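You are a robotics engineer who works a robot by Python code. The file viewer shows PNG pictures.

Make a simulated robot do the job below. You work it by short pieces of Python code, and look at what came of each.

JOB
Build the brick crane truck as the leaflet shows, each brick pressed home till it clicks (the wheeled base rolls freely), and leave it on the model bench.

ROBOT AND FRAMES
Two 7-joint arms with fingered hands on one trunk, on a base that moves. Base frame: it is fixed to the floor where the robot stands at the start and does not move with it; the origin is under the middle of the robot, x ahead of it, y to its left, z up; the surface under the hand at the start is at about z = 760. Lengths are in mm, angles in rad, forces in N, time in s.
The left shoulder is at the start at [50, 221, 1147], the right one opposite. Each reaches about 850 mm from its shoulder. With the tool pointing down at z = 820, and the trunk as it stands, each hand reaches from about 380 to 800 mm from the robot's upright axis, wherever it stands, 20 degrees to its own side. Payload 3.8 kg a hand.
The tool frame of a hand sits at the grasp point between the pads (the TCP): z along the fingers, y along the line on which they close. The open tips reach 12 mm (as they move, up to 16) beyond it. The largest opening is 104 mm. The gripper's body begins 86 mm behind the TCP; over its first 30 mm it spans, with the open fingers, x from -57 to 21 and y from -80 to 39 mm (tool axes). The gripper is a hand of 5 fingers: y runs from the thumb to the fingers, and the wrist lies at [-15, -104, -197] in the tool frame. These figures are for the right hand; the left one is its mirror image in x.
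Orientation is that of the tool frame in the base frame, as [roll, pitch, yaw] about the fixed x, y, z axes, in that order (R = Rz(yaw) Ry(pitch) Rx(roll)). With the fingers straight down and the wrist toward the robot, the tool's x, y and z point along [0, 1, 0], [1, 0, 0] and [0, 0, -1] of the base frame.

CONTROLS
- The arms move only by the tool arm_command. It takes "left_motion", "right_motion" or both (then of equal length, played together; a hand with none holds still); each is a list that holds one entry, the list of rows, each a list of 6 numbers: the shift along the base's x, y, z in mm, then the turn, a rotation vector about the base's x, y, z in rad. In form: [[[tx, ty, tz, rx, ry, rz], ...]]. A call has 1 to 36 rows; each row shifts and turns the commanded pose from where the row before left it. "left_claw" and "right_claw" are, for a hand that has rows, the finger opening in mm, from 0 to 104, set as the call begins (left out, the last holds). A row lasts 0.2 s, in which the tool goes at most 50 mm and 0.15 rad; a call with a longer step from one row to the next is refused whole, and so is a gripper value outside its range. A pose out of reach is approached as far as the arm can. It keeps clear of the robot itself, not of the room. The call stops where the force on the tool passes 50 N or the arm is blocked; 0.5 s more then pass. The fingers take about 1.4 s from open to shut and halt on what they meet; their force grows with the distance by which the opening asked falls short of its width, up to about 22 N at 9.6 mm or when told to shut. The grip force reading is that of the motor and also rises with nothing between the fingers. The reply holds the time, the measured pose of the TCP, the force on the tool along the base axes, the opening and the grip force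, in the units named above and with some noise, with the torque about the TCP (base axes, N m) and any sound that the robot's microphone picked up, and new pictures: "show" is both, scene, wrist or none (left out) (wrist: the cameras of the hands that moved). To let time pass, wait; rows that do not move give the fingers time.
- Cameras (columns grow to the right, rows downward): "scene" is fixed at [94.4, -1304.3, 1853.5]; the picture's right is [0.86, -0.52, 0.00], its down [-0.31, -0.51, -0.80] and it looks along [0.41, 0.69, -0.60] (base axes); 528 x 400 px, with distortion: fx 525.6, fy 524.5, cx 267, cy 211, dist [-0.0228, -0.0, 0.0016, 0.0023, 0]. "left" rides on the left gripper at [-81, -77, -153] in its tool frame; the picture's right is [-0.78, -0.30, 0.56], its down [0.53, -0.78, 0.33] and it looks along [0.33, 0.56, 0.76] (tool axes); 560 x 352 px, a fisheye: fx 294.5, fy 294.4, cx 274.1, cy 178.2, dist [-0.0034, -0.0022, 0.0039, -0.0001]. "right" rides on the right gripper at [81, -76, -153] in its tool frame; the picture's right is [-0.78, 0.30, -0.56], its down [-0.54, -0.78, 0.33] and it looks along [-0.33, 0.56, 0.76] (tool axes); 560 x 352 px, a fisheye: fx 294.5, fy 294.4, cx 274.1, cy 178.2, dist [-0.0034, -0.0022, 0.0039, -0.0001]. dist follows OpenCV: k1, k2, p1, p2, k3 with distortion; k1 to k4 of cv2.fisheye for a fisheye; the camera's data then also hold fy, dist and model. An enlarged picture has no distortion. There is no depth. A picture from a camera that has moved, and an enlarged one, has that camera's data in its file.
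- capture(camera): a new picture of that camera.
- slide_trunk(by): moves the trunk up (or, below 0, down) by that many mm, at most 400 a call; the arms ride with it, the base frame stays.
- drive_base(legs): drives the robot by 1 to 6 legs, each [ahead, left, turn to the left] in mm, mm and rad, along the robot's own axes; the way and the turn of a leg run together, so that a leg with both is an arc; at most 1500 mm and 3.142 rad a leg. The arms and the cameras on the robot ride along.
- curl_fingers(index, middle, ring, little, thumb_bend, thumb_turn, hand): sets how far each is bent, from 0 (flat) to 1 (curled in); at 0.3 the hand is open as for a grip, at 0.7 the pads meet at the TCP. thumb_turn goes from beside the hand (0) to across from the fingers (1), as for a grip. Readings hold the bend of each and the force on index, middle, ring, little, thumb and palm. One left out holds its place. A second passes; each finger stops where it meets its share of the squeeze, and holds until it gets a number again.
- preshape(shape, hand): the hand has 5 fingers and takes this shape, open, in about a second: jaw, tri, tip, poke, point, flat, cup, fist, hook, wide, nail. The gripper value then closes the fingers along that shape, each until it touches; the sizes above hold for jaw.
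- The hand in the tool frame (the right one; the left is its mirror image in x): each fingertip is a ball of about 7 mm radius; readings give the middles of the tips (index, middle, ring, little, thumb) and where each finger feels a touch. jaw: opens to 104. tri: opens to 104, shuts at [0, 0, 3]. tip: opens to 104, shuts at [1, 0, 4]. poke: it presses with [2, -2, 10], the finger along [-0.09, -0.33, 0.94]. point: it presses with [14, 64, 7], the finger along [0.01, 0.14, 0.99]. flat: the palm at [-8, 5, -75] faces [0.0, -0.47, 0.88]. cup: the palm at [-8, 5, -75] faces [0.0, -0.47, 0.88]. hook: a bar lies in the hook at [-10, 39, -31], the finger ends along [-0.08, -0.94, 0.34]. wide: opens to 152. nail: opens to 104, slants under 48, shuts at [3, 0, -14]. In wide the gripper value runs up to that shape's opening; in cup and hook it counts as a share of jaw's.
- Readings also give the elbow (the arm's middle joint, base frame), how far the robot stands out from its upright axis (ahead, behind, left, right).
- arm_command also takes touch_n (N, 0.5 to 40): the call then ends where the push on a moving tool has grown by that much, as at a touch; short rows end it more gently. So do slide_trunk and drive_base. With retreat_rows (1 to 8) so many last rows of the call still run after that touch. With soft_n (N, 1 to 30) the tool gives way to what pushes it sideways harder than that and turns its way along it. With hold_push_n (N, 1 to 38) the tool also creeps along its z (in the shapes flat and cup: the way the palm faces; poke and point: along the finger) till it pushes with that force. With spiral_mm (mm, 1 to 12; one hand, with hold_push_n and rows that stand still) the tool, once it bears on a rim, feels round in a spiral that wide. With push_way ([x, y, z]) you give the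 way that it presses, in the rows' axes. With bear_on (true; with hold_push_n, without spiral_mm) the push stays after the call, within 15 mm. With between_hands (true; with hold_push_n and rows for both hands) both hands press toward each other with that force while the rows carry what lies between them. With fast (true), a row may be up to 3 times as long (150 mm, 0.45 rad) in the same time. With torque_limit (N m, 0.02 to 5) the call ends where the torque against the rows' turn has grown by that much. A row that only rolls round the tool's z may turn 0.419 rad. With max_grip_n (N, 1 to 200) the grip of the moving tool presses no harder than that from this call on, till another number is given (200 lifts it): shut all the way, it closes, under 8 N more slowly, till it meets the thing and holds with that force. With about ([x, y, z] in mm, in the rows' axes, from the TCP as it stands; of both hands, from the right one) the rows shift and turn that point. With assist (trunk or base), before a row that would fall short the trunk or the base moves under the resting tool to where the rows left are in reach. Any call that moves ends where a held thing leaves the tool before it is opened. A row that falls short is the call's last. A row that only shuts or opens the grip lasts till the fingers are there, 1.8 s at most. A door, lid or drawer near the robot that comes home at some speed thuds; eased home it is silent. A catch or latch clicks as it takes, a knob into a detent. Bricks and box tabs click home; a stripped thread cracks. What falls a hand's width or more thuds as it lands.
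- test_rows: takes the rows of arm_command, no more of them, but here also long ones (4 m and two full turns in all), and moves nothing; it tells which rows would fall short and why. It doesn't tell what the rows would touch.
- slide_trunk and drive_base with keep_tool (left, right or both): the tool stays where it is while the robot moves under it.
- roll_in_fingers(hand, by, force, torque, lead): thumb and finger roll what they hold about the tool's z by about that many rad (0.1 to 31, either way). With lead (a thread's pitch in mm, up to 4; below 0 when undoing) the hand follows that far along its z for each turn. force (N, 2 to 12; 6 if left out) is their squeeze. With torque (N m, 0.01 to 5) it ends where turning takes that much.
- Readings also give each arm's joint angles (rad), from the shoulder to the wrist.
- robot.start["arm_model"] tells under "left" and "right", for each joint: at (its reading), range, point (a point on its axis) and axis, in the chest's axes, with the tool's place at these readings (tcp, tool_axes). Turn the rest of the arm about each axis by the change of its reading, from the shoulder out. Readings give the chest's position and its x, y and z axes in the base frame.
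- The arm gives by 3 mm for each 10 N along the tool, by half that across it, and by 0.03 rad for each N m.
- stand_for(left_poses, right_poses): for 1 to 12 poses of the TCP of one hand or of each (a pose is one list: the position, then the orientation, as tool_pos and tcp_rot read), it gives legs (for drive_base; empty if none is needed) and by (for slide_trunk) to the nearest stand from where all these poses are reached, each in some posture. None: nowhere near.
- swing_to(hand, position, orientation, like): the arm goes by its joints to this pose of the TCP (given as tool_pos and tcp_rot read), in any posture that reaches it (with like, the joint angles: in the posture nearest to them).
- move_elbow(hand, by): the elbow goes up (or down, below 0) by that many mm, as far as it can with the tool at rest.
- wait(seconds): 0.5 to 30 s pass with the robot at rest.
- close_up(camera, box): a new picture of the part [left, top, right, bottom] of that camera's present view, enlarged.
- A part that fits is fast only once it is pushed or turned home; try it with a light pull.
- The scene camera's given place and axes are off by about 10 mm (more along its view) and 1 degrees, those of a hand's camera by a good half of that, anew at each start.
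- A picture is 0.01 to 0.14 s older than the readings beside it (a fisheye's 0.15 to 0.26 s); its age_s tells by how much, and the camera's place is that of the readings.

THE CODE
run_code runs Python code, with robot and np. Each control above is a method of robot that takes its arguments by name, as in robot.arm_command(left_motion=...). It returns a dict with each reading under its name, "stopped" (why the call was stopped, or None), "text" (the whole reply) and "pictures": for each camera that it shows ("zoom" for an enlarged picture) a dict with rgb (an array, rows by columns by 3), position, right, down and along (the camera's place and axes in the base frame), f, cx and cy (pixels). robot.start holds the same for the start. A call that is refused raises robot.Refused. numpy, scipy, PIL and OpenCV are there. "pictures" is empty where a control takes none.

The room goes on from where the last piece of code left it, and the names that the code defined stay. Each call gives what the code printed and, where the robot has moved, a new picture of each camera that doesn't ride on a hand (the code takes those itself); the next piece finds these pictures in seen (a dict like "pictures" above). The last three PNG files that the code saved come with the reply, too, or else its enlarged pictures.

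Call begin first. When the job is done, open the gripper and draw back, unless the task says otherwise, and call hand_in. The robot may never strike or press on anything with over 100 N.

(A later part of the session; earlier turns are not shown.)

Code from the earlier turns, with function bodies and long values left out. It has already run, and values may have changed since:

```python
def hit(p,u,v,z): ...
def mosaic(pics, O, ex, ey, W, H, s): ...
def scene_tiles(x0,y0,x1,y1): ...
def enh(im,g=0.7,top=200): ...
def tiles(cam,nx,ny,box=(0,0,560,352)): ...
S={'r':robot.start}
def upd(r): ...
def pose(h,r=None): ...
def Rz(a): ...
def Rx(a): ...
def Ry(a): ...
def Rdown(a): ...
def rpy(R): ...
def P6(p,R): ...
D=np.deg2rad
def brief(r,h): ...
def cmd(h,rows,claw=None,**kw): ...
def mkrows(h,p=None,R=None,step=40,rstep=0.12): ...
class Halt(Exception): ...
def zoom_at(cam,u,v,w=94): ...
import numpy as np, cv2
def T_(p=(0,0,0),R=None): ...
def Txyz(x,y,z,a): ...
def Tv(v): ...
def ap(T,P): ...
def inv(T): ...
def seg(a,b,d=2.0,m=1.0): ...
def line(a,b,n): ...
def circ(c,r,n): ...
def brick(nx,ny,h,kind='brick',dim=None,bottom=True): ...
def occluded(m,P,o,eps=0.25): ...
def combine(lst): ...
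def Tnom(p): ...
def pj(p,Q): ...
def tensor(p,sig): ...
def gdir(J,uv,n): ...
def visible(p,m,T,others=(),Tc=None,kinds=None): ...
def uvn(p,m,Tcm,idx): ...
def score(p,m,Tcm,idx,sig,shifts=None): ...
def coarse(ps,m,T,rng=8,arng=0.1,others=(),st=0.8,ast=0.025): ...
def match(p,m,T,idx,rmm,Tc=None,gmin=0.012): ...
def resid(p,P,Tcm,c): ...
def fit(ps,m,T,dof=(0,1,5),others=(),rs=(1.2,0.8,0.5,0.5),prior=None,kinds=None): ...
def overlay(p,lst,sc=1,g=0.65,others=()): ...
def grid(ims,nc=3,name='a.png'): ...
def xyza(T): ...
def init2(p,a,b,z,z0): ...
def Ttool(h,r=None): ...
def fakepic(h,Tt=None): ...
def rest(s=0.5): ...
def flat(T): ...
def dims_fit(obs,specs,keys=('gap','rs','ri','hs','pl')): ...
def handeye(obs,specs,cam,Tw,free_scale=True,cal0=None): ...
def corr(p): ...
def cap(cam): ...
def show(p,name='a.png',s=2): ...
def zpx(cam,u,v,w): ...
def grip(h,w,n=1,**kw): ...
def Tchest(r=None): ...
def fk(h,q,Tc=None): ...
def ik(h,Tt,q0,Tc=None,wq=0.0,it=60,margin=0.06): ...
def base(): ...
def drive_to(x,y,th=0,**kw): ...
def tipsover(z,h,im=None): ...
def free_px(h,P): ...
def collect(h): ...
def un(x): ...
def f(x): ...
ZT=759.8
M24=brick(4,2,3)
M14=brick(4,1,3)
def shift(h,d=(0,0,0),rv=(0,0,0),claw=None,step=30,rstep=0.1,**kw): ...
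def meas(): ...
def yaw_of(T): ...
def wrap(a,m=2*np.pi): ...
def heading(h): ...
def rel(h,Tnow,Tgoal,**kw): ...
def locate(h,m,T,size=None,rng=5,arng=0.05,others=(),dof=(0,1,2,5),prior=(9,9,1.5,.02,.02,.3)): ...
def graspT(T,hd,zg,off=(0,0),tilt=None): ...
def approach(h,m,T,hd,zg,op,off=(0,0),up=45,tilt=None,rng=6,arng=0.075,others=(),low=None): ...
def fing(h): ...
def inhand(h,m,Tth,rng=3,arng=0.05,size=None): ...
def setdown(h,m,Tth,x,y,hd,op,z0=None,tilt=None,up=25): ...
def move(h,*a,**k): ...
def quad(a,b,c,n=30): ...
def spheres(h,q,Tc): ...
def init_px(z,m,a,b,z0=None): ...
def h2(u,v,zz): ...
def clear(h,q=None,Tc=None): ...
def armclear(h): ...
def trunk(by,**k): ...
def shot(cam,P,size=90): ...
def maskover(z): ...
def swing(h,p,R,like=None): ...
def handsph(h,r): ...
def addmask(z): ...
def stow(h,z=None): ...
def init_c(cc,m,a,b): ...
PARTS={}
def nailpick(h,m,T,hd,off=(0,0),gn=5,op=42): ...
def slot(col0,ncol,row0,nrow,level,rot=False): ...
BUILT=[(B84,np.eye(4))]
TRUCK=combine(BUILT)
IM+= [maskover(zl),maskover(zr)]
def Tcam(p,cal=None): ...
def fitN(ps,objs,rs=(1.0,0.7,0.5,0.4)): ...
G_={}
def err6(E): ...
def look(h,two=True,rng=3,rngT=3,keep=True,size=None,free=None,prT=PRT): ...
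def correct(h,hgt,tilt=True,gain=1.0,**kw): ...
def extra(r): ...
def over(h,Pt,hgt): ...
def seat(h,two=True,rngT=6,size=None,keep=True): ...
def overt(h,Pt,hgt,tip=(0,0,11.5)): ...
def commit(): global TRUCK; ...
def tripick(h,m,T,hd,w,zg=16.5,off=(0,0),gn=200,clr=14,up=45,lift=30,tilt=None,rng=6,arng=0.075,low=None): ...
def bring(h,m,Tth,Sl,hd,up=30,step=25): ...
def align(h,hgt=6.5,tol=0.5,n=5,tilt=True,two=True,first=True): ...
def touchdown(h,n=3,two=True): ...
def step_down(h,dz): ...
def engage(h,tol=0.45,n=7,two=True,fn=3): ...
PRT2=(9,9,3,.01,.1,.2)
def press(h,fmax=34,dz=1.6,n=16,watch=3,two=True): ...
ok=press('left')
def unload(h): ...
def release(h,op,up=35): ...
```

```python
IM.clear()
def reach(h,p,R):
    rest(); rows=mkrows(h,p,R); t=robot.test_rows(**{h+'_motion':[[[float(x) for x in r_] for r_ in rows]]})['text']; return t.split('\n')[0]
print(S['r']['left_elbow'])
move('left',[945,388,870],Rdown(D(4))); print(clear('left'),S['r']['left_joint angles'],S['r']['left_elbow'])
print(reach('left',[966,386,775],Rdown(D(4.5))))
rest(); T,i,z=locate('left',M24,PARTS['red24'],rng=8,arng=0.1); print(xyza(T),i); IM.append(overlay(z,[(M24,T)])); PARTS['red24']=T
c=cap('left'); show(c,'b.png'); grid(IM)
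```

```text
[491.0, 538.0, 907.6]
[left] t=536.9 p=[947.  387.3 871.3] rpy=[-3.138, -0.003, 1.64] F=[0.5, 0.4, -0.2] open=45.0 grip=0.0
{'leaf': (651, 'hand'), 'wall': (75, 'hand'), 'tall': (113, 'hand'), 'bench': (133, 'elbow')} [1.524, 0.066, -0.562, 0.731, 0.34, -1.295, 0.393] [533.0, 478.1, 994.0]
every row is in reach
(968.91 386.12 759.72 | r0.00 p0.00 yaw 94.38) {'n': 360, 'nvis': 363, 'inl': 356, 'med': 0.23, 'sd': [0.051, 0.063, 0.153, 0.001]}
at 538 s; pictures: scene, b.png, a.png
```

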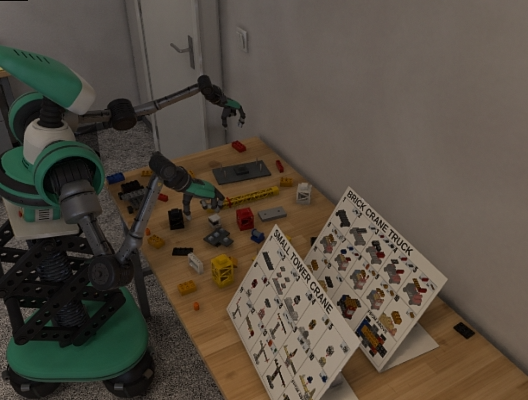

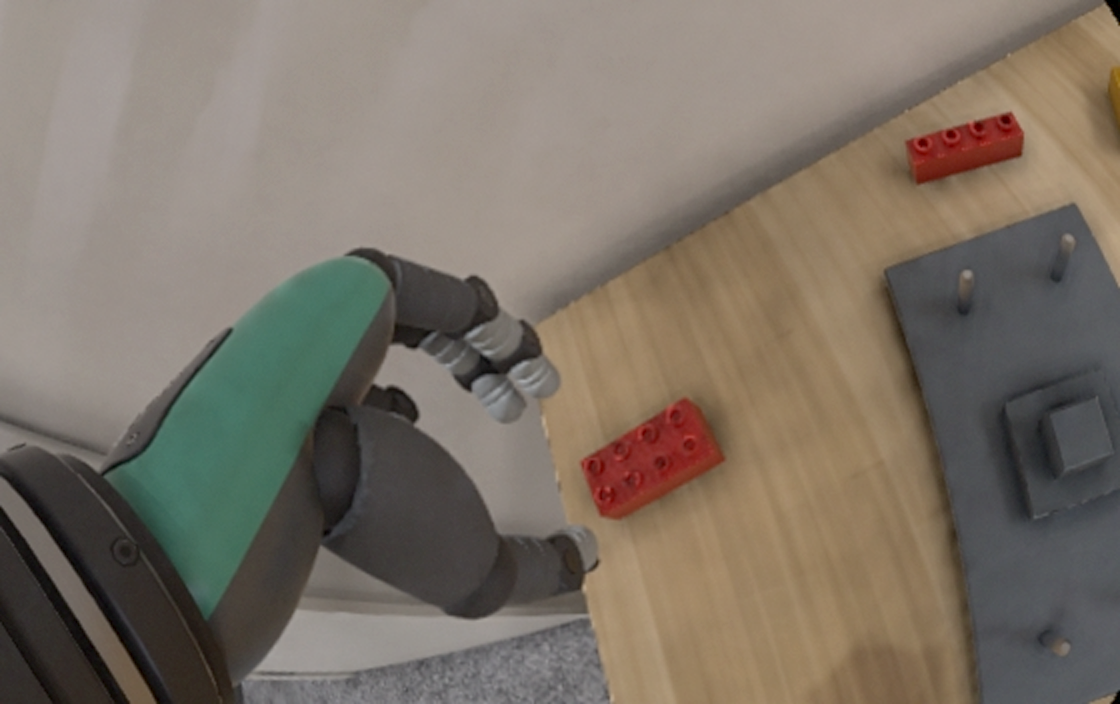

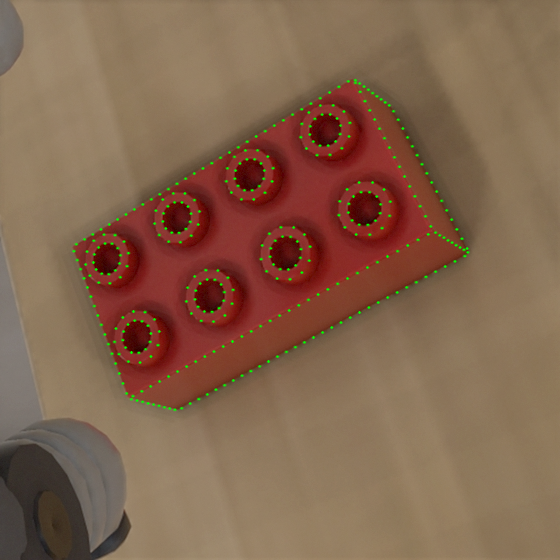

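```python
IM.clear(); cc=corr(c)
T,i,z=locate('left',M14,init_c(cc,M14,(461,72),(503,60)),rng=6,arng=0.1); PARTS['red14far']=T; print('red14',xyza(T),i); IM.append(overlay(z,[(M14,T)]))
print('edge',hit(cc,272,160,ZT),hit(cc,453,56,ZT),'plate corners',hit(cc,443,136,768),hit(cc,538,102,768))
Tth=tripick('left',M24,PARTS['red24'],D(4),32)
shift('left',[-25,0,20],step=15); print(clear('left'))
def trunk_home(h=None,back=15):
    while True:
        d=S['r']['trunk travel left (down, up)'][0]+224
        if d<8: break
        trunk(min(d,45))
        if h: shift(h,[-back,0,0])
trunk_home('left'); print(clear('left'),clear('right'),pose('left')[0])
drive_to(-30,260)
grid(IM,2)
```

```text
red14 (1032.54 166.68 759.61 | r0.00 p0.00 yaw -106.32) {'n': 238, 'nvis': 241, 'inl': 232, 'med': 0.3, 'sd': [0.082, 0.187, 0.242, 0.002]}
edge [1085.66  424.71  759.8 ] [1078.47  173.58  759.8 ] plate corners [997.33 243.09 768.  ] [974.88 137.07 768.  ]
seen (967.72 386.44 759.66 | r0.00 p0.00 yaw 94.49) 306 326
seen (968.81 387.88 761.45 | r0.00 p0.00 yaw 94.42) 310 352
to go [  1.29  -1.84 -20.01]
off by [  2.56  -1.08 -21.29]
open 20.7 grip 14.3 ff [3.4, 6.2, 0.0, 0.0, 10.3, 0.0] tips [[-8.1, 12.3, 3.2], [9.2, 13.9, 4.4], [-0.3, -18.7, 2.1]] F [-0.5, -0.7, 4.3]
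[left] t=546.9 p=[965.7 388.8 801.2] rpy=[3.14, -0.002, 1.651] F=[-0.1, -0.3, 0.6] open=5.8 grip=22.0 STOP:stopped in row 3 (left hand): the held thing left the tool; the commanded pose is now the measured one
Traceback (most recent call last):
  File "code70", line 5, in <module>
    Tth=tripick('left',M24,PARTS['red24'],D(4),32)
  File "code63", line 17, in tripick
    shift(h,[0,0,lift],step=10); rest(); print(fing(h),S['r'].get(h+'_touch'))
    ~~~~~^^^^^^^^^^^^^^^^^^^^^^
  File "code28", line 13, in shift
    if r['stopped'] and 'touch_n' not in kw: print(brief(r,h)); raise Halt(r['stopped'])
                                                                ^^^^^^^^^^^^^^^^^^^^^^^^
Halt: stopped in row 3 (left hand): the held thing left the tool; the commanded pose is now the measured one
at 547 s; pictures: scene, 921_zoom.png, 924_zoom.png, 927_zoom.png
```

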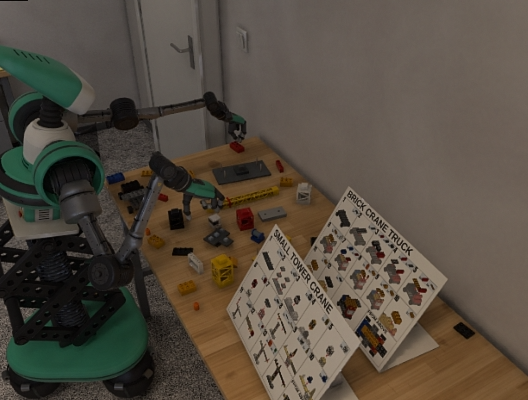

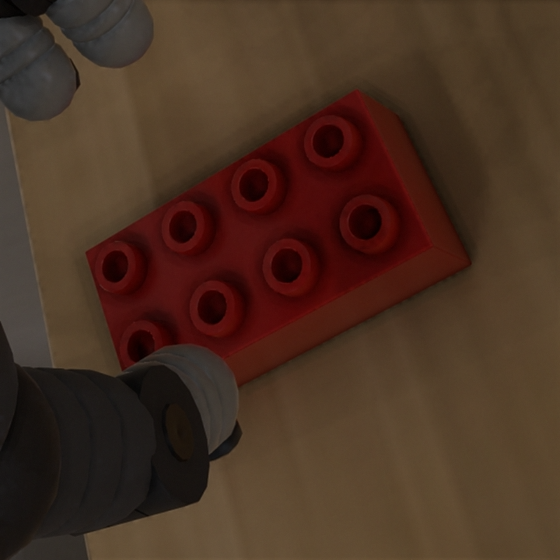

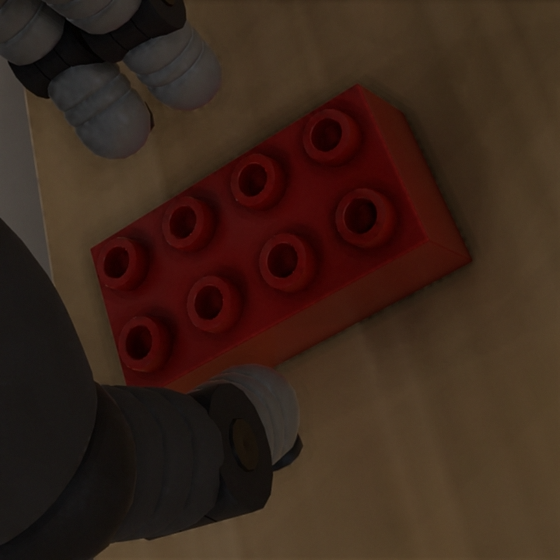

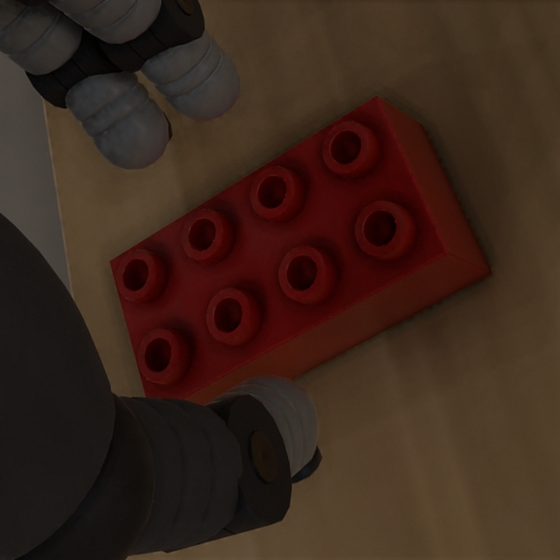

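```python
IM.clear()
print(S['r']['left_joint angles'])
shift('left',[-10,0,20]); grip('left',46); rest()
T,i,z=locate('left',M24,PARTS['red24'],rng=8,arng=0.2); print(xyza(T),i); IM.append(overlay(z,[(M24,T)])); PARTS['red24']=T
print(S['r']['left_joint angles'],clear('left'),clear('right'),S['r']['trunk travel left (down, up)'])
print(reach('left',T[:3,3]+[0,0,16],Rdown(D(4.5))),reach('left',T[:3,3]+[10,0,10],Rdown(D(4.5))))
grid(IM)
```

```text
[1.564, -0.028, -0.572, 0.379, 0.326, -1.019, 0.365]
(959.64 385.48 760.85 | r0.00 p0.00 yaw 96.55) {'n': 334, 'nvis': 338, 'inl': 326, 'med': 0.21, 'sd': [0.05, 0.057, 0.126, 0.001]}
[1.478, 0.047, -0.572, 0.639, 0.318, -1.166, 0.403] {'leaf': (648, 'hand'), 'wall': (70, 'hand'), 'tall': (78, 'hand'), 'bench': (120, 'elbow')} {'leaf': (202, 'hand'), 'wall': (470, 'hand'), 'tall': (131, 'hand'), 'bench': (95, 'elbow')} [-144.0, 312.0]
every row is in reach left hand would fall short: row 2 (row 2: the arm is stretched; short by 13.0 mm and 0.0 rad; the last pose is in reach with the trunk moved by -100.0 mm; with assist the robot looks for a place from which the rows are in reach)
at 551 s; pictures: scene, a.png
```

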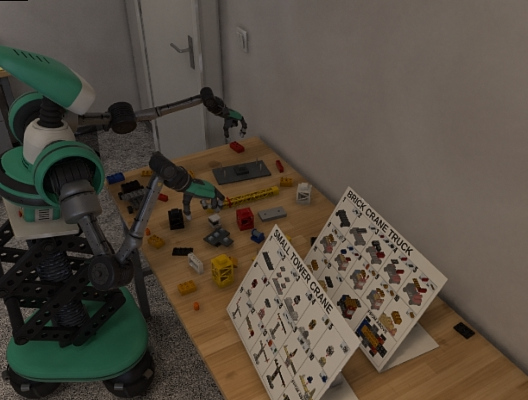

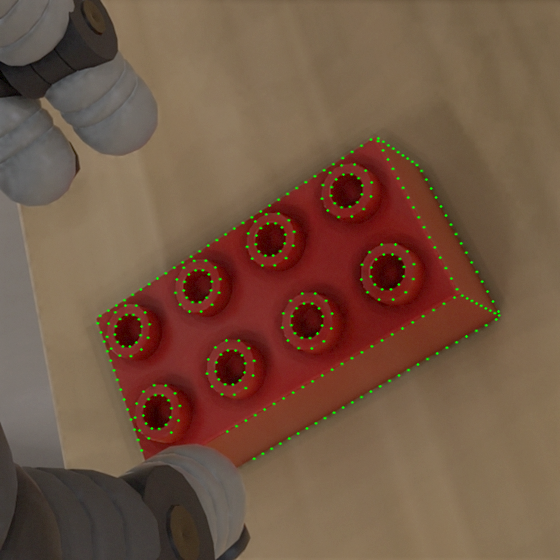

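```python
IM.clear()
def cmd(h,rows,claw=None,**kw):
    a={h+'_motion':[[[float(x) for x in row] for row in rows]]}
    if claw is not None: a[h+'_claw']=float(claw)
    r=upd(robot.arm_command(**a,**kw))
    ex=[l for l in extra(r) if not l.startswith(('stops so far','stopped in row'))]
    if ex: print('  NOTE',ex)
    if any('short' in l for l in ex): raise Halt(ex)
    return r
def tripick(h,m,T,hd,w,zg=16.5,off=(0,0),gn=200,clr=14,up=45,lift=30,tilt=None,rng=6,arng=0.075,low=None):
    T,G,z=approach(h,m,T,hd,zg,w+clr,off=off,up=up,tilt=tilt,rng=rng,arng=arng,low=low)
    G=T_(G[:3,1]*1.0)@G
    r=rel(h,z['Tt'],G,touch_n=4)
    if r['stopped']: print(brief(r,h)); raise Halt('touched on the way down')
    for k in range(4):
        rest(); T,i,z=locate(h,m,T,rng=2,arng=0); G=graspT(T,hd,zg,off,tilt); G=T_(G[:3,1]*1.0)@G; d=G[:3,3]-z['Tt'][:3,3]; print('off by',d)
        if abs(d@G[:3,0])<1.0 and abs(d[2])<1.3 and abs(d@G[:3,1])<3: break
        if np.linalg.norm(d)>6 or k==3: raise Halt('not arrived')
        rel(h,z['Tt'],G)
    grip(h,0,max_grip_n=gn); rest(1.3); print(fing(h))
    if S['r'][h+'_opening']<w-12.5: raise Halt('grip too narrow')
    shift(h,[0,0,lift],step=10); rest(); print(fing(h),S['r'].get(h+'_touch'))
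    Tth=inv(G)@T; Tth[1,3]=-1.7
    return inhand(h,m,Tth,rng=4)
def trunk_home(h=None,back=15):
    while True:
        d=S['r']['trunk travel left (down, up)'][0]+224
        if d<8: break
        trunk(min(d,45))
        if h: shift(h,[-back,0,0])
shift('left',[0,0,35]); trunk(-30); print(clear('left'),clear('right'))
Tth=tripick('left',M24,PARTS['red24'],D(6),32)
shift('left',[-15,0,15],step=15); print(clear('left'))
trunk_home('left'); print(clear('left'),clear('right'),pose('left')[0])
drive_to(-30,260)
grid(IM,3)
```

```text
trunk [-114.0, 342.0] [221.1, 257.7, 1030.3] None
{'leaf': (648, 'hand'), 'wall': (70, 'hand'), 'tall': (83, 'hand'), 'bench': (73, 'elbow')} {'leaf': (197, 'hand'), 'wall': (472, 'hand'), 'tall': (104, 'hand'), 'bench': (68, 'elbow')}
seen (959.50 386.04 759.81 | r0.00 p0.00 yaw 96.57) 298 323
seen (959.46 386.23 758.90 | r0.00 p0.00 yaw 96.55) 291 334
to go [ -0.2    0.37 -19.64]
off by [-0.24  0.64 -1.22]
open 26.4 grip 21.9 ff [9.9, 10.5, 0.1, 0.0, 20.3, 0.0] tips [[-8.8, 21.0, 4.0], [8.1, 20.7, 3.6], [0.4, -19.9, 1.9]] F [0.4, 0.3, 0.2]
open 26.5 grip 22.3 ff [9.6, 10.5, 0.1, 0.1, 20.3, 0.1] tips [[-8.8, 21.0, 4.0], [8.1, 20.7, 3.6], [0.4, -19.9, 1.9]] F [0.7, -0.7, 0.3] [[-8.9, 17.5, 4.1], [7.4, 17.4, 3.3], None, None, [0.3, -14.9, 2.4]]
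held (960.00 384.95 787.22 | r0.91 p-0.65 yaw 96.67) | in tool [ 0.68  0.93 17.59] 220 259 [0.084, 0.102, 0.154, 0.002, 0.002, 0.002]
{'leaf': (643, 'hand'), 'wall': (77, 'hand'), 'tall': (75, 'hand'), 'bench': (59, 'elbow')}
trunk [-160.0, 297.0] [202.5, 258.5, 1081.5] the held thing left the tool; the commanded pose is now the measured one
Traceback (most recent call last):
  File "code72", line 35, in <module>
    trunk_home('left'); print(clear('left'),clear('right'),pose('left')[0])
    ~~~~~~~~~~^^^^^^^^
  File "code72", line 30, in trunk_home
    trunk(min(d,45))
    ~~~~~^^^^^^^^^^^
  File "code46", line 20, in trunk
    if r['stopped']: raise Halt(r['stopped'])
                     ^^^^^^^^^^^^^^^^^^^^^^^^
Halt: the held thing left the tool; the commanded pose is now the measured one
at 564 s; pictures: scene, 951_zoom.png, 954_zoom.png, 959_zoom.png
```

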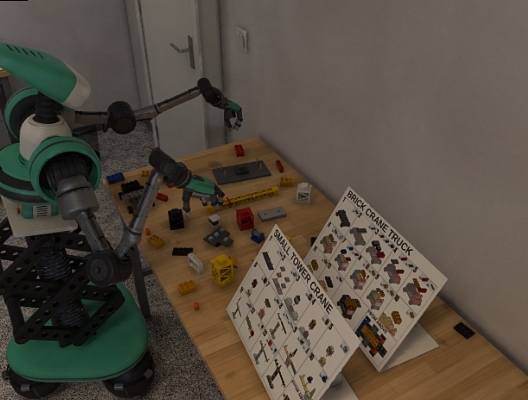

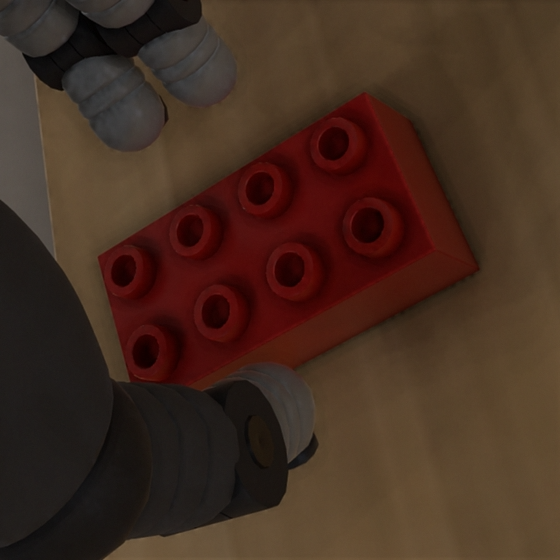

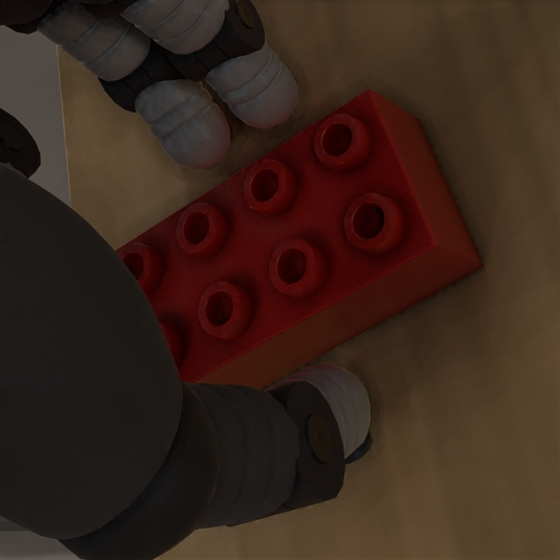

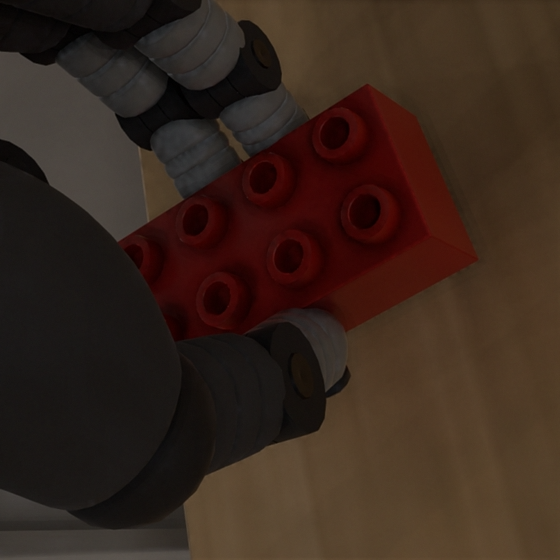

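```python
IM.clear()
print(S['r']['text'][-700:]); print(fing('left'),pose('left')[0])
grip('left',60); rest()
c=cap('left'); show(c,'b.png'); z=shot('left',[945,360,770],130); zs=shot('scene',[945,360,770],130)
grid([enh(z['rgb']),enh(zs['rgb'])])
```

```text
ri
right_bend: [0.43, 0.43, 0.95, 0.96, 0.45, 0.99]
right_finger forces: [0.0, 0.0, 0.1, 0.0, 0.1, 0.0]
right_fingertips: [[8.7, 42.6, 4.9], [-9.3, 41.8, 4.3], [-25.1, -6.8, -55.2], [-36.5, -7.8, -61.9], [0.2, -42.9, 3.0]]
right_joint angles: [0.209, 0.845, 0.815, 2.267, 1.133, -1.922, 0.117]
right_elbow: [257.3, -195.8, 897.2]
trunk travel left (down, up): [-160.0, 297.0]
robot x, y, heading: [169.5, 255.7, -0.001]
stands out: [829.0, 386.0, 336.0, 521.0]
chest position: [202.5, 258.5, 1081.5]
chest axes: [[0.9733, -0.0018, -0.2295], [0.0019, 1.0, 0.0002], [0.2295, -0.0006, 0.9733]]
heard: thud
stops so far: 1
stopped: the held thing left the tool; the commanded pose is now the measured one
open 5.6 grip 0.0 ff [0.0, 0.1, 0.0, 0.0, 0.0, 0.0] tips [[-8.2, 12.2, 4.3], [8.9, 10.5, 4.9], [-0.2, -9.2, 2.5]] F [-0.3, -0.5, 0.8] [945.2 385.5 864.7]
at 566 s; pictures: scene, b.png, a.png
```

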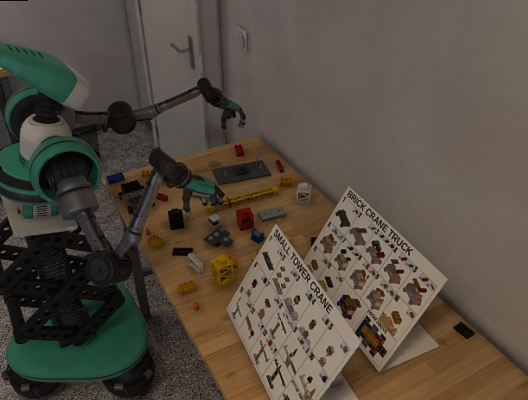

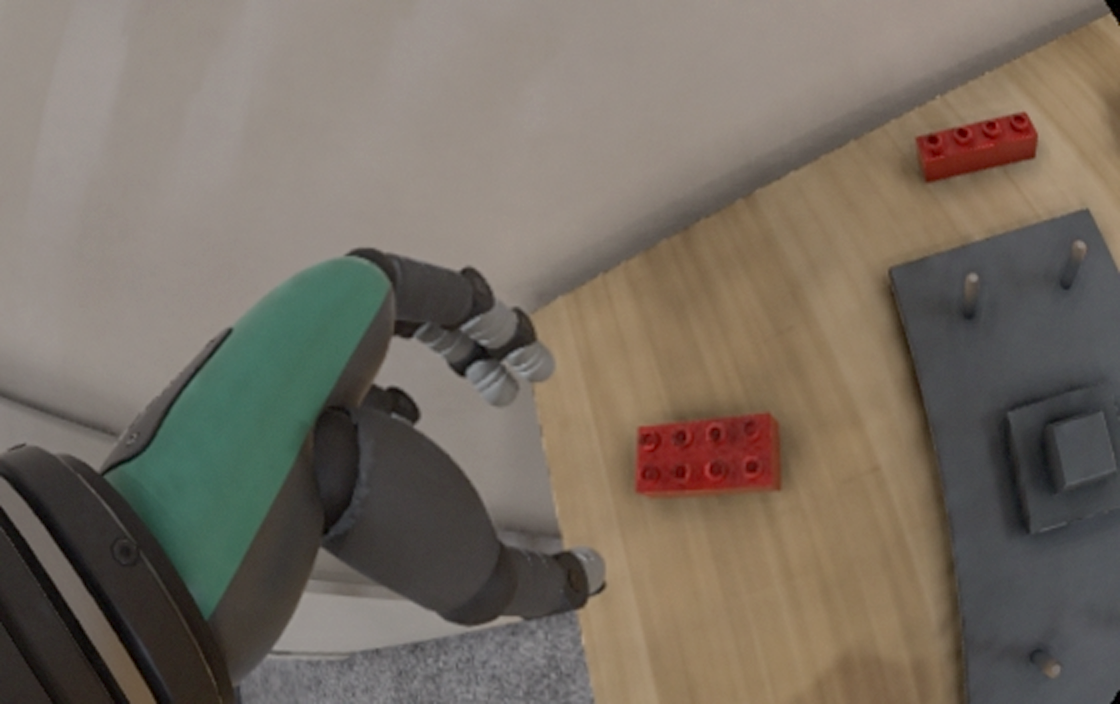

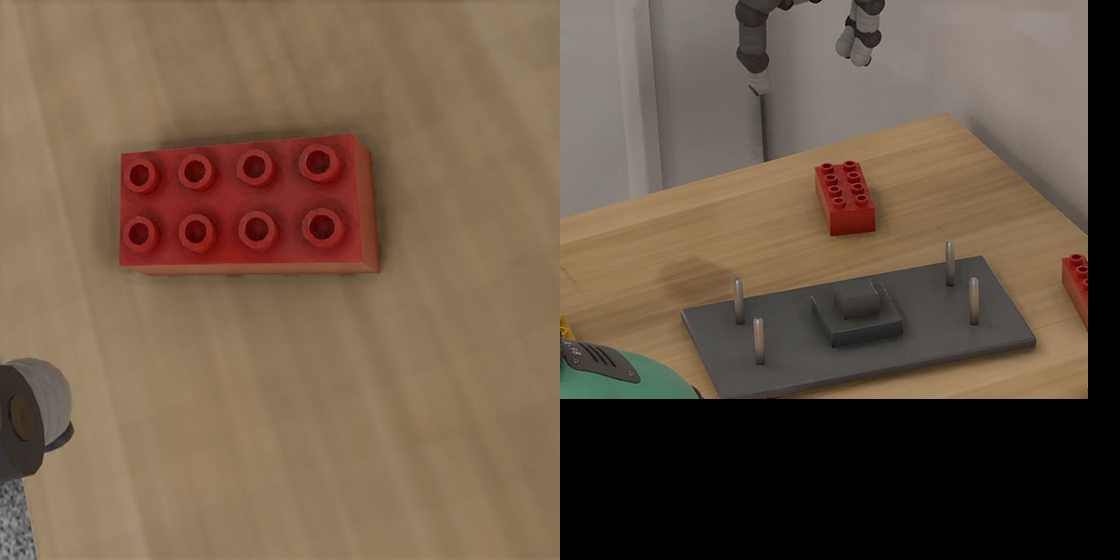

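```python
IM.clear(); cc=corr(c)
T,i,z=locate('left',M24,init_c(cc,M24,(325,228),(376,224)),rng=6,arng=0.1); PARTS['red24']=T; print(xyza(T),i)
shift('left',[0,0,15]); trunk(-35); print(clear('left'),clear('right'))
hd=wrap(yaw_of(T),np.pi/2); print(np.rad2deg(hd))
Tth=tripick('left',M24,T,hd,32,zg=13.5,gn=12,lift=6)
def tool_rel(Tth): 
    return np.round(Tth[:3,3],2),np.round(np.rad2deg([np.arctan2(Tth[1,2],-Tth[2,2]),np.arctan2(Tth[0,2],-Tth[2,2])]),2)
for k in range(2):
    rest(4); Tth=inhand('left',M24,Tth,rng=0); print(tool_rel(Tth),fing('left'))
grip('left',0,max_grip_n=200)
for k in range(3):
    rest(2); Tth=inhand('left',M24,Tth,rng=2); print(tool_rel(Tth),fing('left'))
grid(IM[-3:],3)
```

```text
(953.86 355.90 758.90 | r0.00 p0.00 yaw -108.92) {'n': 359, 'nvis': 363, 'inl': 343, 'med': 0.21, 'sd': [0.055, 0.036, 0.154, 0.001]}
trunk [-125.0, 332.0] [216.6, 257.8, 1043.5] None
{'leaf': (645, 'hand'), 'wall': (80, 'hand'), 'tall': (92, 'hand'), 'bench': (81, 'elbow')} {'leaf': (198, 'hand'), 'wall': (472, 'hand'), 'tall': (111, 'hand'), 'bench': (74, 'elbow')}
-18.919633926608086
seen (952.91 357.60 760.14 | r0.00 p0.00 yaw -108.81) 308 327
seen (954.77 358.33 759.18 | r0.00 p0.00 yaw -108.94) 312 343
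to go [ -0.16  -1.45 -23.01]
off by [ 1.61 -0.06 -0.25]
open 28.0 grip 11.9 ff [4.8, 5.9, 0.0, 0.1, 10.8, 0.0] tips [[-9.4, 19.8, 3.7], [8.8, 20.0, 4.3], [-0.5, -22.9, 3.1]] F [-0.3, -0.2, -1.0]
open 28.0 grip 11.7 ff [4.8, 5.9, 0.0, 0.0, 10.8, 0.0] tips [[-9.4, 19.8, 3.7], [8.8, 20.0, 4.3], [-0.5, -22.9, 3.1]] F [-0.5, -0.4, -0.2] [[-9.5, 14.5, 3.8], [9.5, 16.1, 4.3], None, None, [-0.1, -16.2, 2.6]]
held (955.80 355.58 766.33 | r-0.86 p-0.00 yaw -107.92) | in tool [ 0.71 -0.54 13.56] 215 257 [0.085, 0.11, 0.157, 0.003, 0.002, 0.002]
held (955.62 355.48 766.14 | r-0.56 p-0.01 yaw -107.00) | in tool [ 0.45 -0.63 13.66] 214 246 [0.085, 0.108, 0.152, 0.003, 0.002, 0.002]
(array([ 0.45, -0.63, 13.66]), array([0.53, 0.21])) open 27.6 grip 11.5 ff [5.0, 5.6, 0.1, 0.0, 10.6, 0.0] tips [[-9.4, 19.8, 3.7], [8.8, 20.0, 4.3], [-0.2, -21.9, 1.9]] F [0.4, 0.0, 0.2]
held (955.56 356.00 766.05 | r-0.57 p0.31 yaw -108.50) | in tool [ 0.92 -0.86 13.74] 213 250 [0.083, 0.109, 0.154, 0.003, 0.002, 0.002]
(array([ 0.92, -0.86, 13.74]), array([ 0.54, -0.13])) open 27.2 grip 11.6 ff [5.3, 5.7, 0.1, 0.0, 11.0, 0.0] tips [[-9.4, 19.8, 3.7], [8.8, 20.0, 4.3], [-0.5, -23.0, 3.3]] F [-0.3, 0.8, 0.1]
held (955.25 355.75 766.25 | r0.63 p0.06 yaw -106.72) | in tool [ 0.58 -1.06 13.63] 209 239 [0.082, 0.11, 0.154, 0.003, 0.002, 0.002]
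(array([ 0.58, -1.06, 13.63]), array([-0.66,  0.08])) open 24.6 grip 21.8 ff [9.8, 10.8, 0.0, 0.1, 20.6, 0.0] tips [[-7.7, 18.9, 3.6], [8.1, 18.8, 3.0], [-0.7, -22.2, 3.1]] F [0.5, -0.9, -0.1]
held (955.34 355.86 766.09 | r0.43 p0.19 yaw -107.84) | in tool [ 0.71 -1.02 13.8 ] 220 252 [0.084, 0.102, 0.151, 0.003, 0.002, 0.002]
(array([ 0.71, -1.02, 13.8 ]), array([-0.46, -0.03])) open 23.7 grip 21.7 ff [9.2, 11.0, 0.0, 0.1, 20.1, 0.0] tips [[-8.0, 19.0, 4.2], [8.2, 19.4, 4.9], [0.5, -21.9, 2.8]] F [-0.6, -0.5, 0.3]
held (955.29 355.82 766.11 | r0.45 p0.15 yaw -107.86) | in tool [ 0.66 -1.05 13.78] 217 251 [0.084, 0.105, 0.154, 0.003, 0.002, 0.002]
(array([ 0.66, -1.05, 13.78]), array([-0.48,  0.02])) open 23.7 grip 21.8 ff [9.2, 10.8, 0.0, 0.0, 20.1, 0.0] tips [[-8.0, 19.0, 4.2], [8.2, 19.4, 4.9], [0.5, -21.9, 2.8]] F [-0.3, 0.5, 0.0]
at 591 s; pictures: scene, a.png
```

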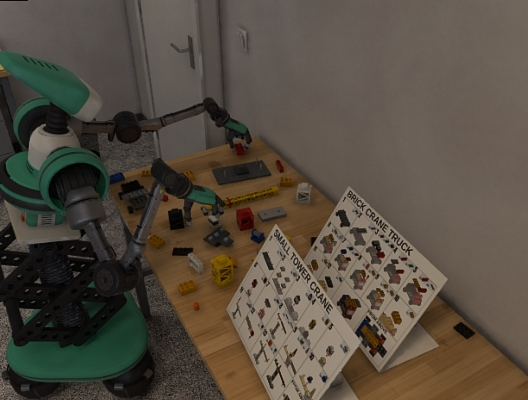

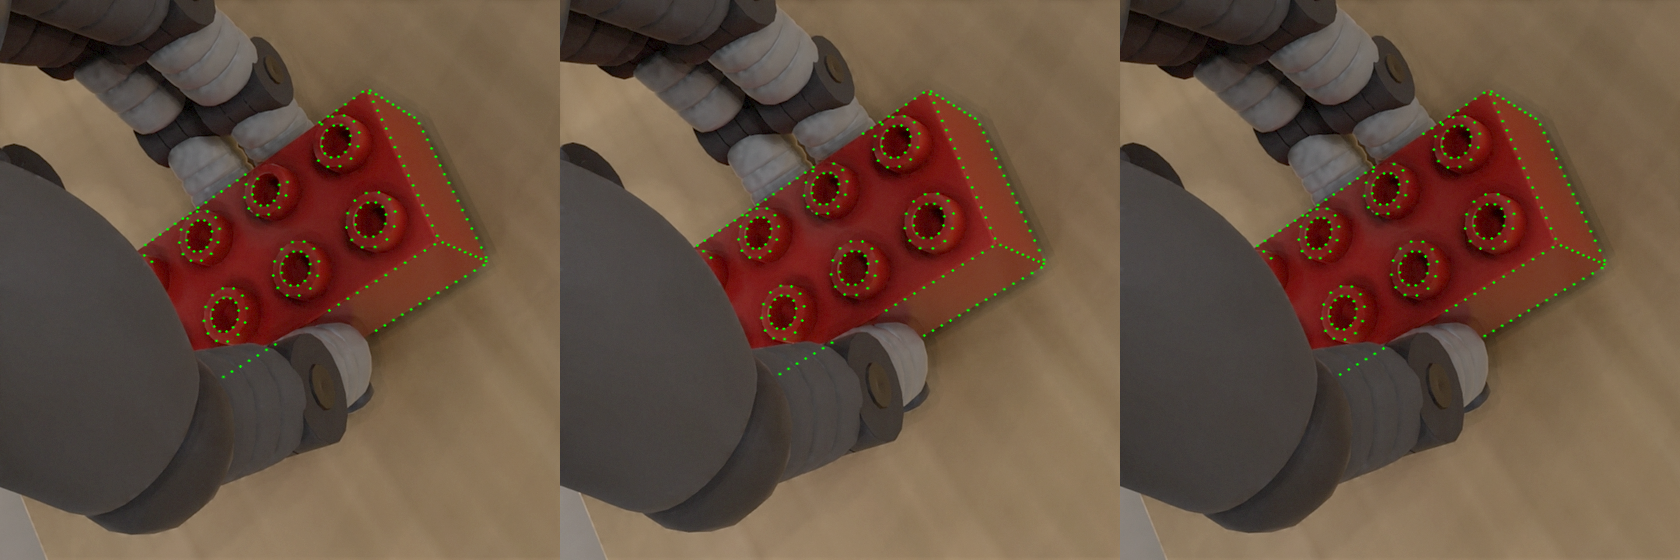

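```python
IM.clear()
grip('left',0,max_grip_n=12)
shift('left',[-20,10,35],step=12); print(clear('left'))
for k in range(3):
    trunk(33); shift('left',[-50,0,-25],step=20); print(clear('left'),pose('left')[0],fing('left'))
drive_to(-30,260)
move('left',[470,365,835],Rdown(D(-90)),step=25); print(clear('left'),S['r']['left_joint angles'])
rest(); Tth=inhand('left',M24,Tth,rng=2)
Tp=setdown('left',M24,Tth,468,362,D(-90),42)
T,i,z=locate('left',M24,Tp); print(xyza(T),i); IM.append(overlay(z,[(M24,T)])); PARTS['red24']=T
grid(IM)
```

```text
{'leaf': (661, 'hand'), 'wall': (82, 'hand'), 'tall': (50, 'hand'), 'bench': (66, 'elbow')}
trunk [-158.0, 299.0] [204.7, 258.0, 1080.5] None
{'leaf': (668, 'hand'), 'wall': (133, 'hand'), 'tall': (49, 'hand'), 'bench': (61, 'elbow')} [884.8 367.  822.4] open 25.2 grip 11.4 ff [5.0, 5.9, 0.0, 0.0, 11.0, 0.1] tips [[-7.9, 18.7, 4.7], [8.9, 18.7, 4.9], [0.5, -21.9, 2.8]] F [-1.0, 0.1, -0.5]
trunk [-191.0, 266.0] [192.4, 257.6, 1113.3] None
{'leaf': (675, 'hand'), 'wall': (180, 'hand'), 'tall': (61, 'hand'), 'bench': (80, 'elbow')} [836.4 363.3 832.3] open 25.2 grip 12.5 ff [5.1, 5.9, 0.1, 0.0, 11.0, 0.0] tips [[-7.9, 18.7, 4.7], [8.9, 18.7, 4.9], [0.5, -21.9, 2.8]] F [0.5, 0.0, -0.6]
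trunk [-224.0, 233.0] [178.4, 258.0, 1149.8] None
{'leaf': (690, 'hand'), 'wall': (231, 'hand'), 'tall': (82, 'hand'), 'bench': (89, 'elbow')} [785.  369.2 839.9] open 25.3 grip 12.3 ff [5.6, 5.9, 0.1, 0.0, 11.5, 0.1] tips [[-7.9, 18.6, 3.8], [8.9, 18.7, 4.9], [0.5, -21.9, 2.8]] F [0.4, -0.8, 0.1]
drive [-40.2, 260.3, 0.002] None [680.0, 386.0, 352.0, 522.0]
[left] t=604.7 p=[470.  365.1 837. ] rpy=[3.137, -0.005, -0.003] F=[0.1, 0.1, -0.8] open=25.2 grip=12.2
{'leaf': (720, 'hand'), 'wall': (535, 'wrist'), 'tall': (231, 'hand'), 'bench': (149, 'wrist')} [0.759, 0.419, -0.464, 1.555, 1.213, -1.609, -1.011]
held (470.21 366.52 820.02 | r0.59 p-1.67 yaw -178.64) | in tool [ 0.72 -0.97 16.18] 222 254 [0.09, 0.104, 0.157, 0.002, 0.002, 0.002]
[left] t=609.4 p=[466.3 359.4 774.7] rpy=[-3.136, -0.035, 0.002] F=[0.0, 0.2, 1.0] open=26.0 grip=12.0 STOP:stopped in row 7 (left hand): the force on the tool changed by as much as was asked; the commanded pose now lies on the row's line, as far along as the tool got
(467.35 361.35 759.25 | r0.00 p0.00 yaw -179.14) {'n': 307, 'nvis': 315, 'inl': 291, 'med': 0.19, 'sd': [0.062, 0.058, 0.141, 0.001]}
at 612 s; pictures: scene, a.png
```

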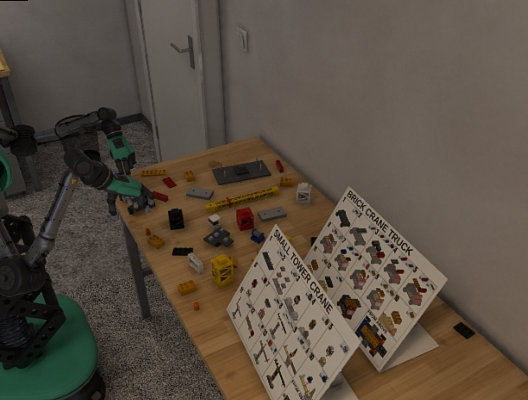

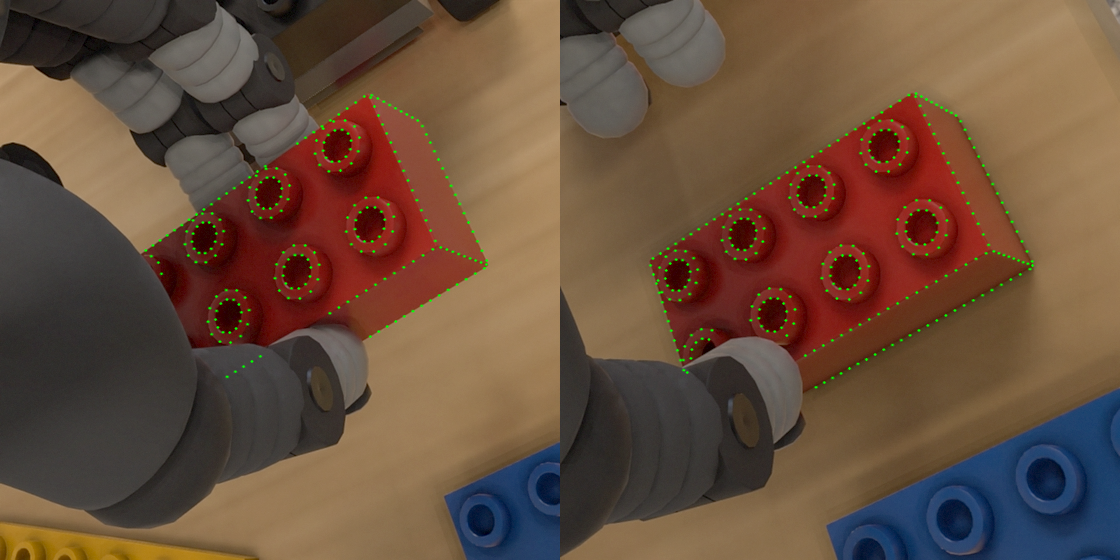

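```python
IM.clear()
shift('left',[0,0,40]); move('left',[467,362,860],Rdown(0),claw=78)
Tth=tripick('left',M24,PARTS['red24'],0,64,zg=14)
shift('left',[0,0,60],step=20)
bring('left',M24,Tth,slot(6,2,0,4,0,True),0)
move('right',[430,-30,900],Rdown(D(35)))
IM.clear()
align('left'); touchdown('left'); print(engage('left'))
grid(IM,2)
```

```text
[left] t=616.9 p=[467.2 363.1 859.9] rpy=[-3.14, 0.006, 1.572] F=[-0.4, 0.7, 0.1] open=77.6 grip=0.0
seen (467.09 361.67 759.19 | r0.00 p0.00 yaw -179.15) 343 353
seen (467.35 362.44 759.15 | r0.00 p0.00 yaw -179.12) 330 356
to go [  0.29   2.34 -23.42]
off by [-0.29 -0.27  0.68]
open 52.9 grip 22.3 ff [11.5, 10.4, 0.0, 0.1, 22.0, 0.0] tips [[-9.3, 33.9, 3.8], [9.5, 33.9, 4.4], [0.4, -38.2, 3.3]] F [0.5, -0.9, 0.2]
open 52.9 grip 21.9 ff [11.4, 10.2, 0.0, 0.0, 21.6, 0.1] tips [[-9.3, 33.9, 3.8], [9.5, 33.9, 4.4], [0.4, -38.2, 3.3]] F [0.0, 0.6, -0.3] [[-8.5, 28.7, 4.2], [9.4, 29.2, 3.6], None, None, [-0.6, -34.4, 3.2]]
held (465.34 364.45 789.83 | r-0.90 p-0.27 yaw -179.90) | in tool [ 0.24 -2.05 13.43] 274 324 [0.109, 0.087, 0.152, 0.002, 0.002, 0.001]
{'leaf': (538, 'hand'), 'wall': (553, 'hand'), 'tall': (102, 'hand'), 'bench': (149, 'wrist')} [0.796, 0.052, -0.942, 1.677, 0.033, -1.646, 0.965]
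[right] t=632.6 p=[432.8 -30.2 900.6] rpy=[-3.14, 0.004, 2.179] F=[0.8, -0.4, -0.3] open=68.3 grip=0.1
err u,v,h [-6.57 -3.42 31.25] deg [-0.49  1.23 -0.11] | truck (470.08 235.31 784.87 | r0.08 p0.04 yaw -89.83) l0:192/263 l1:272/302 r0:326/509 r1:213/281
err u,v,h [ 1.81 -0.32 11.05] deg [0.5  0.11 0.9 ] | truck (470.27 235.72 785.32 | r-0.10 p-0.15 yaw -89.78) l0:111/152 l1:289/327 r0:255/385 r1:237/311
err u,v,h [-0.59  0.12  7.04] deg [-0.16  0.04 -0.13] | truck (470.66 235.65 784.76 | r-0.12 p-0.26 yaw -89.83) l0:115/155 l1:289/326 r0:251/367 r1:239/313
err u,v,h [ 0.29 -0.27  6.63] deg [-0.16  0.04 -0.37] | truck (470.10 236.03 785.05 | r-0.08 p-0.24 yaw -89.82) l0:135/172 l1:280/325 r0:244/369 r1:231/309
[left] t=638.7 p=[473.7 187.9 809.8] rpy=[3.14, 0.026, 1.573] F=[0.1, 0.6, 0.9] open=52.3 grip=22.3 STOP:stopped in row 8 (le None
err u,v,h [0.72 0.48 3.78] deg [ 0.06  0.54 -0.32] | truck (470.71 236.70 785.72 | r-0.10 p-0.13 yaw -89.81) l0:126/165 l1:289/325 r0:271/390 r1:229/304
[-0.21, -0.03, 1.14]
err u,v,h [-0.97 -0.25  3.84] deg [-0.01 -0.44 -0.12] | truck (469.64 235.55 784.64 | r-0.06 p-0.21 yaw -89.87) l0:137/174 l1:290/324 r0:280/374 r1:239/304
  F [-0.25, 0.05, 1.55] None
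err u,v,h [ 0.03 -0.04  3.22] deg [-0.17 -0.19  0.01] | truck (470.16 234.90 784.36 | r-0.05 p-0.20 yaw -89.99) l0:127/168 l1:283/323 r0:247/340 r1:230/310
  F [-0.34, -0.5, 1.04] None
True
at 646 s; pictures: scene, a.png
```

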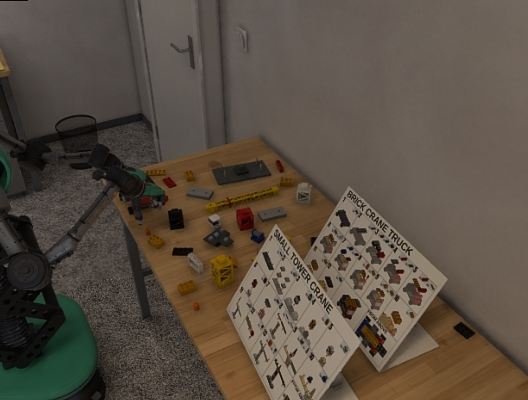

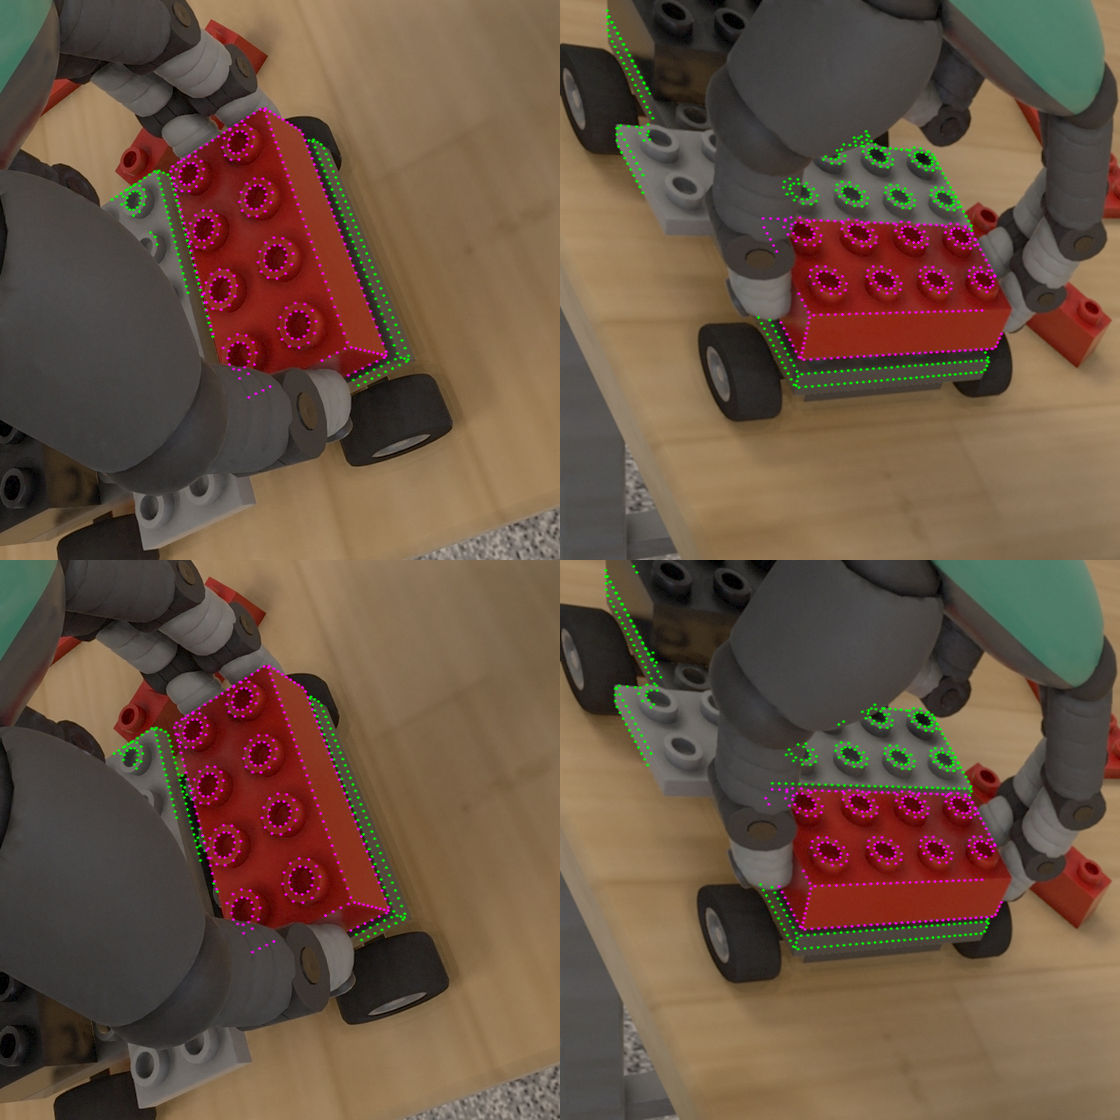

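```python
IM.clear()
ok=press('left',dz=2.0,watch=4); print(ok)
if ok:
    release('left',76); e=seat('left')
    if abs(e[2])<0.35: commit()
else: look('left',rng=0,rngT=2,prT=PRT2)
grid(IM,2); print(len(BUILT))
```

```text
[471.3, 187.3, 806.5] [-0.42, 0.01, 2.62] [0.04, -0.02, -0.01] [11.5, 9.8, 0.0, 0.0, 21.7, 0.1] None None
[471.4, 186.9, 806.1] [-1.27, -0.17, 5.67] [0.01, 0.01, -0.03] [11.5, 9.5, 0.1, 0.0, 22.7, 0.0] None None
[472.3, 186.3, 808.4] [-0.79, -0.12, 9.07] [0.01, 0.03, -0.06] [11.6, 9.7, 0.0, 0.0, 22.7, 0.0] None None
[472.4, 186.3, 807.9] [-1.38, -0.44, 12.84] [0.0, 0.06, -0.05] [11.6, 9.6, 0.0, 0.0, 23.3, 0.0] None None
err u,v,h [-0.08  0.07  2.65] deg [ 0.03 -0.19  0.02] | truck (469.94 233.93 785.06 | r0.02 p-0.37 yaw -89.88) l0:122/166 l1:282/324 r0:249/352 r1:223/303
   in tool [ 0.1  -2.85 12.17]
[473.0, 186.1, 807.1] [-0.77, -0.16, 13.86] [0.0, 0.09, -0.03] [12.1, 10.0, 0.0, 0.0, 22.9, 0.0] None None
[473.0, 185.9, 806.6] [-1.07, 0.24, 16.92] [-0.01, 0.06, -0.06] [12.2, 10.2, 0.1, 0.0, 23.4, 0.0] None None
[473.6, 183.8, 804.6] [-0.6, -0.07, 15.87] [0.0, 0.08, -0.05] [12.4, 10.2, 0.1, 0.0, 23.2, 0.0] None None
  NOTE ['heard: click']
[472.8, 184.9, 803.1] [-2.16, 0.06, 19.0] [-0.02, 0.2, 0.03] [10.9, 11.3, 0.0, 0.1, 24.3, 0.0] click None
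True
seat u,v,h [-0.01 -0.01  0.05] deg [ 0.12  0.42 -0.04] | truck (468.80 233.36 785.55 | r-0.04 p-0.16 yaw -89.84) l0:274/335 l1:319/340 r0:378/552 r1:296/347
4
at 662 s; pictures: scene, a.png
```

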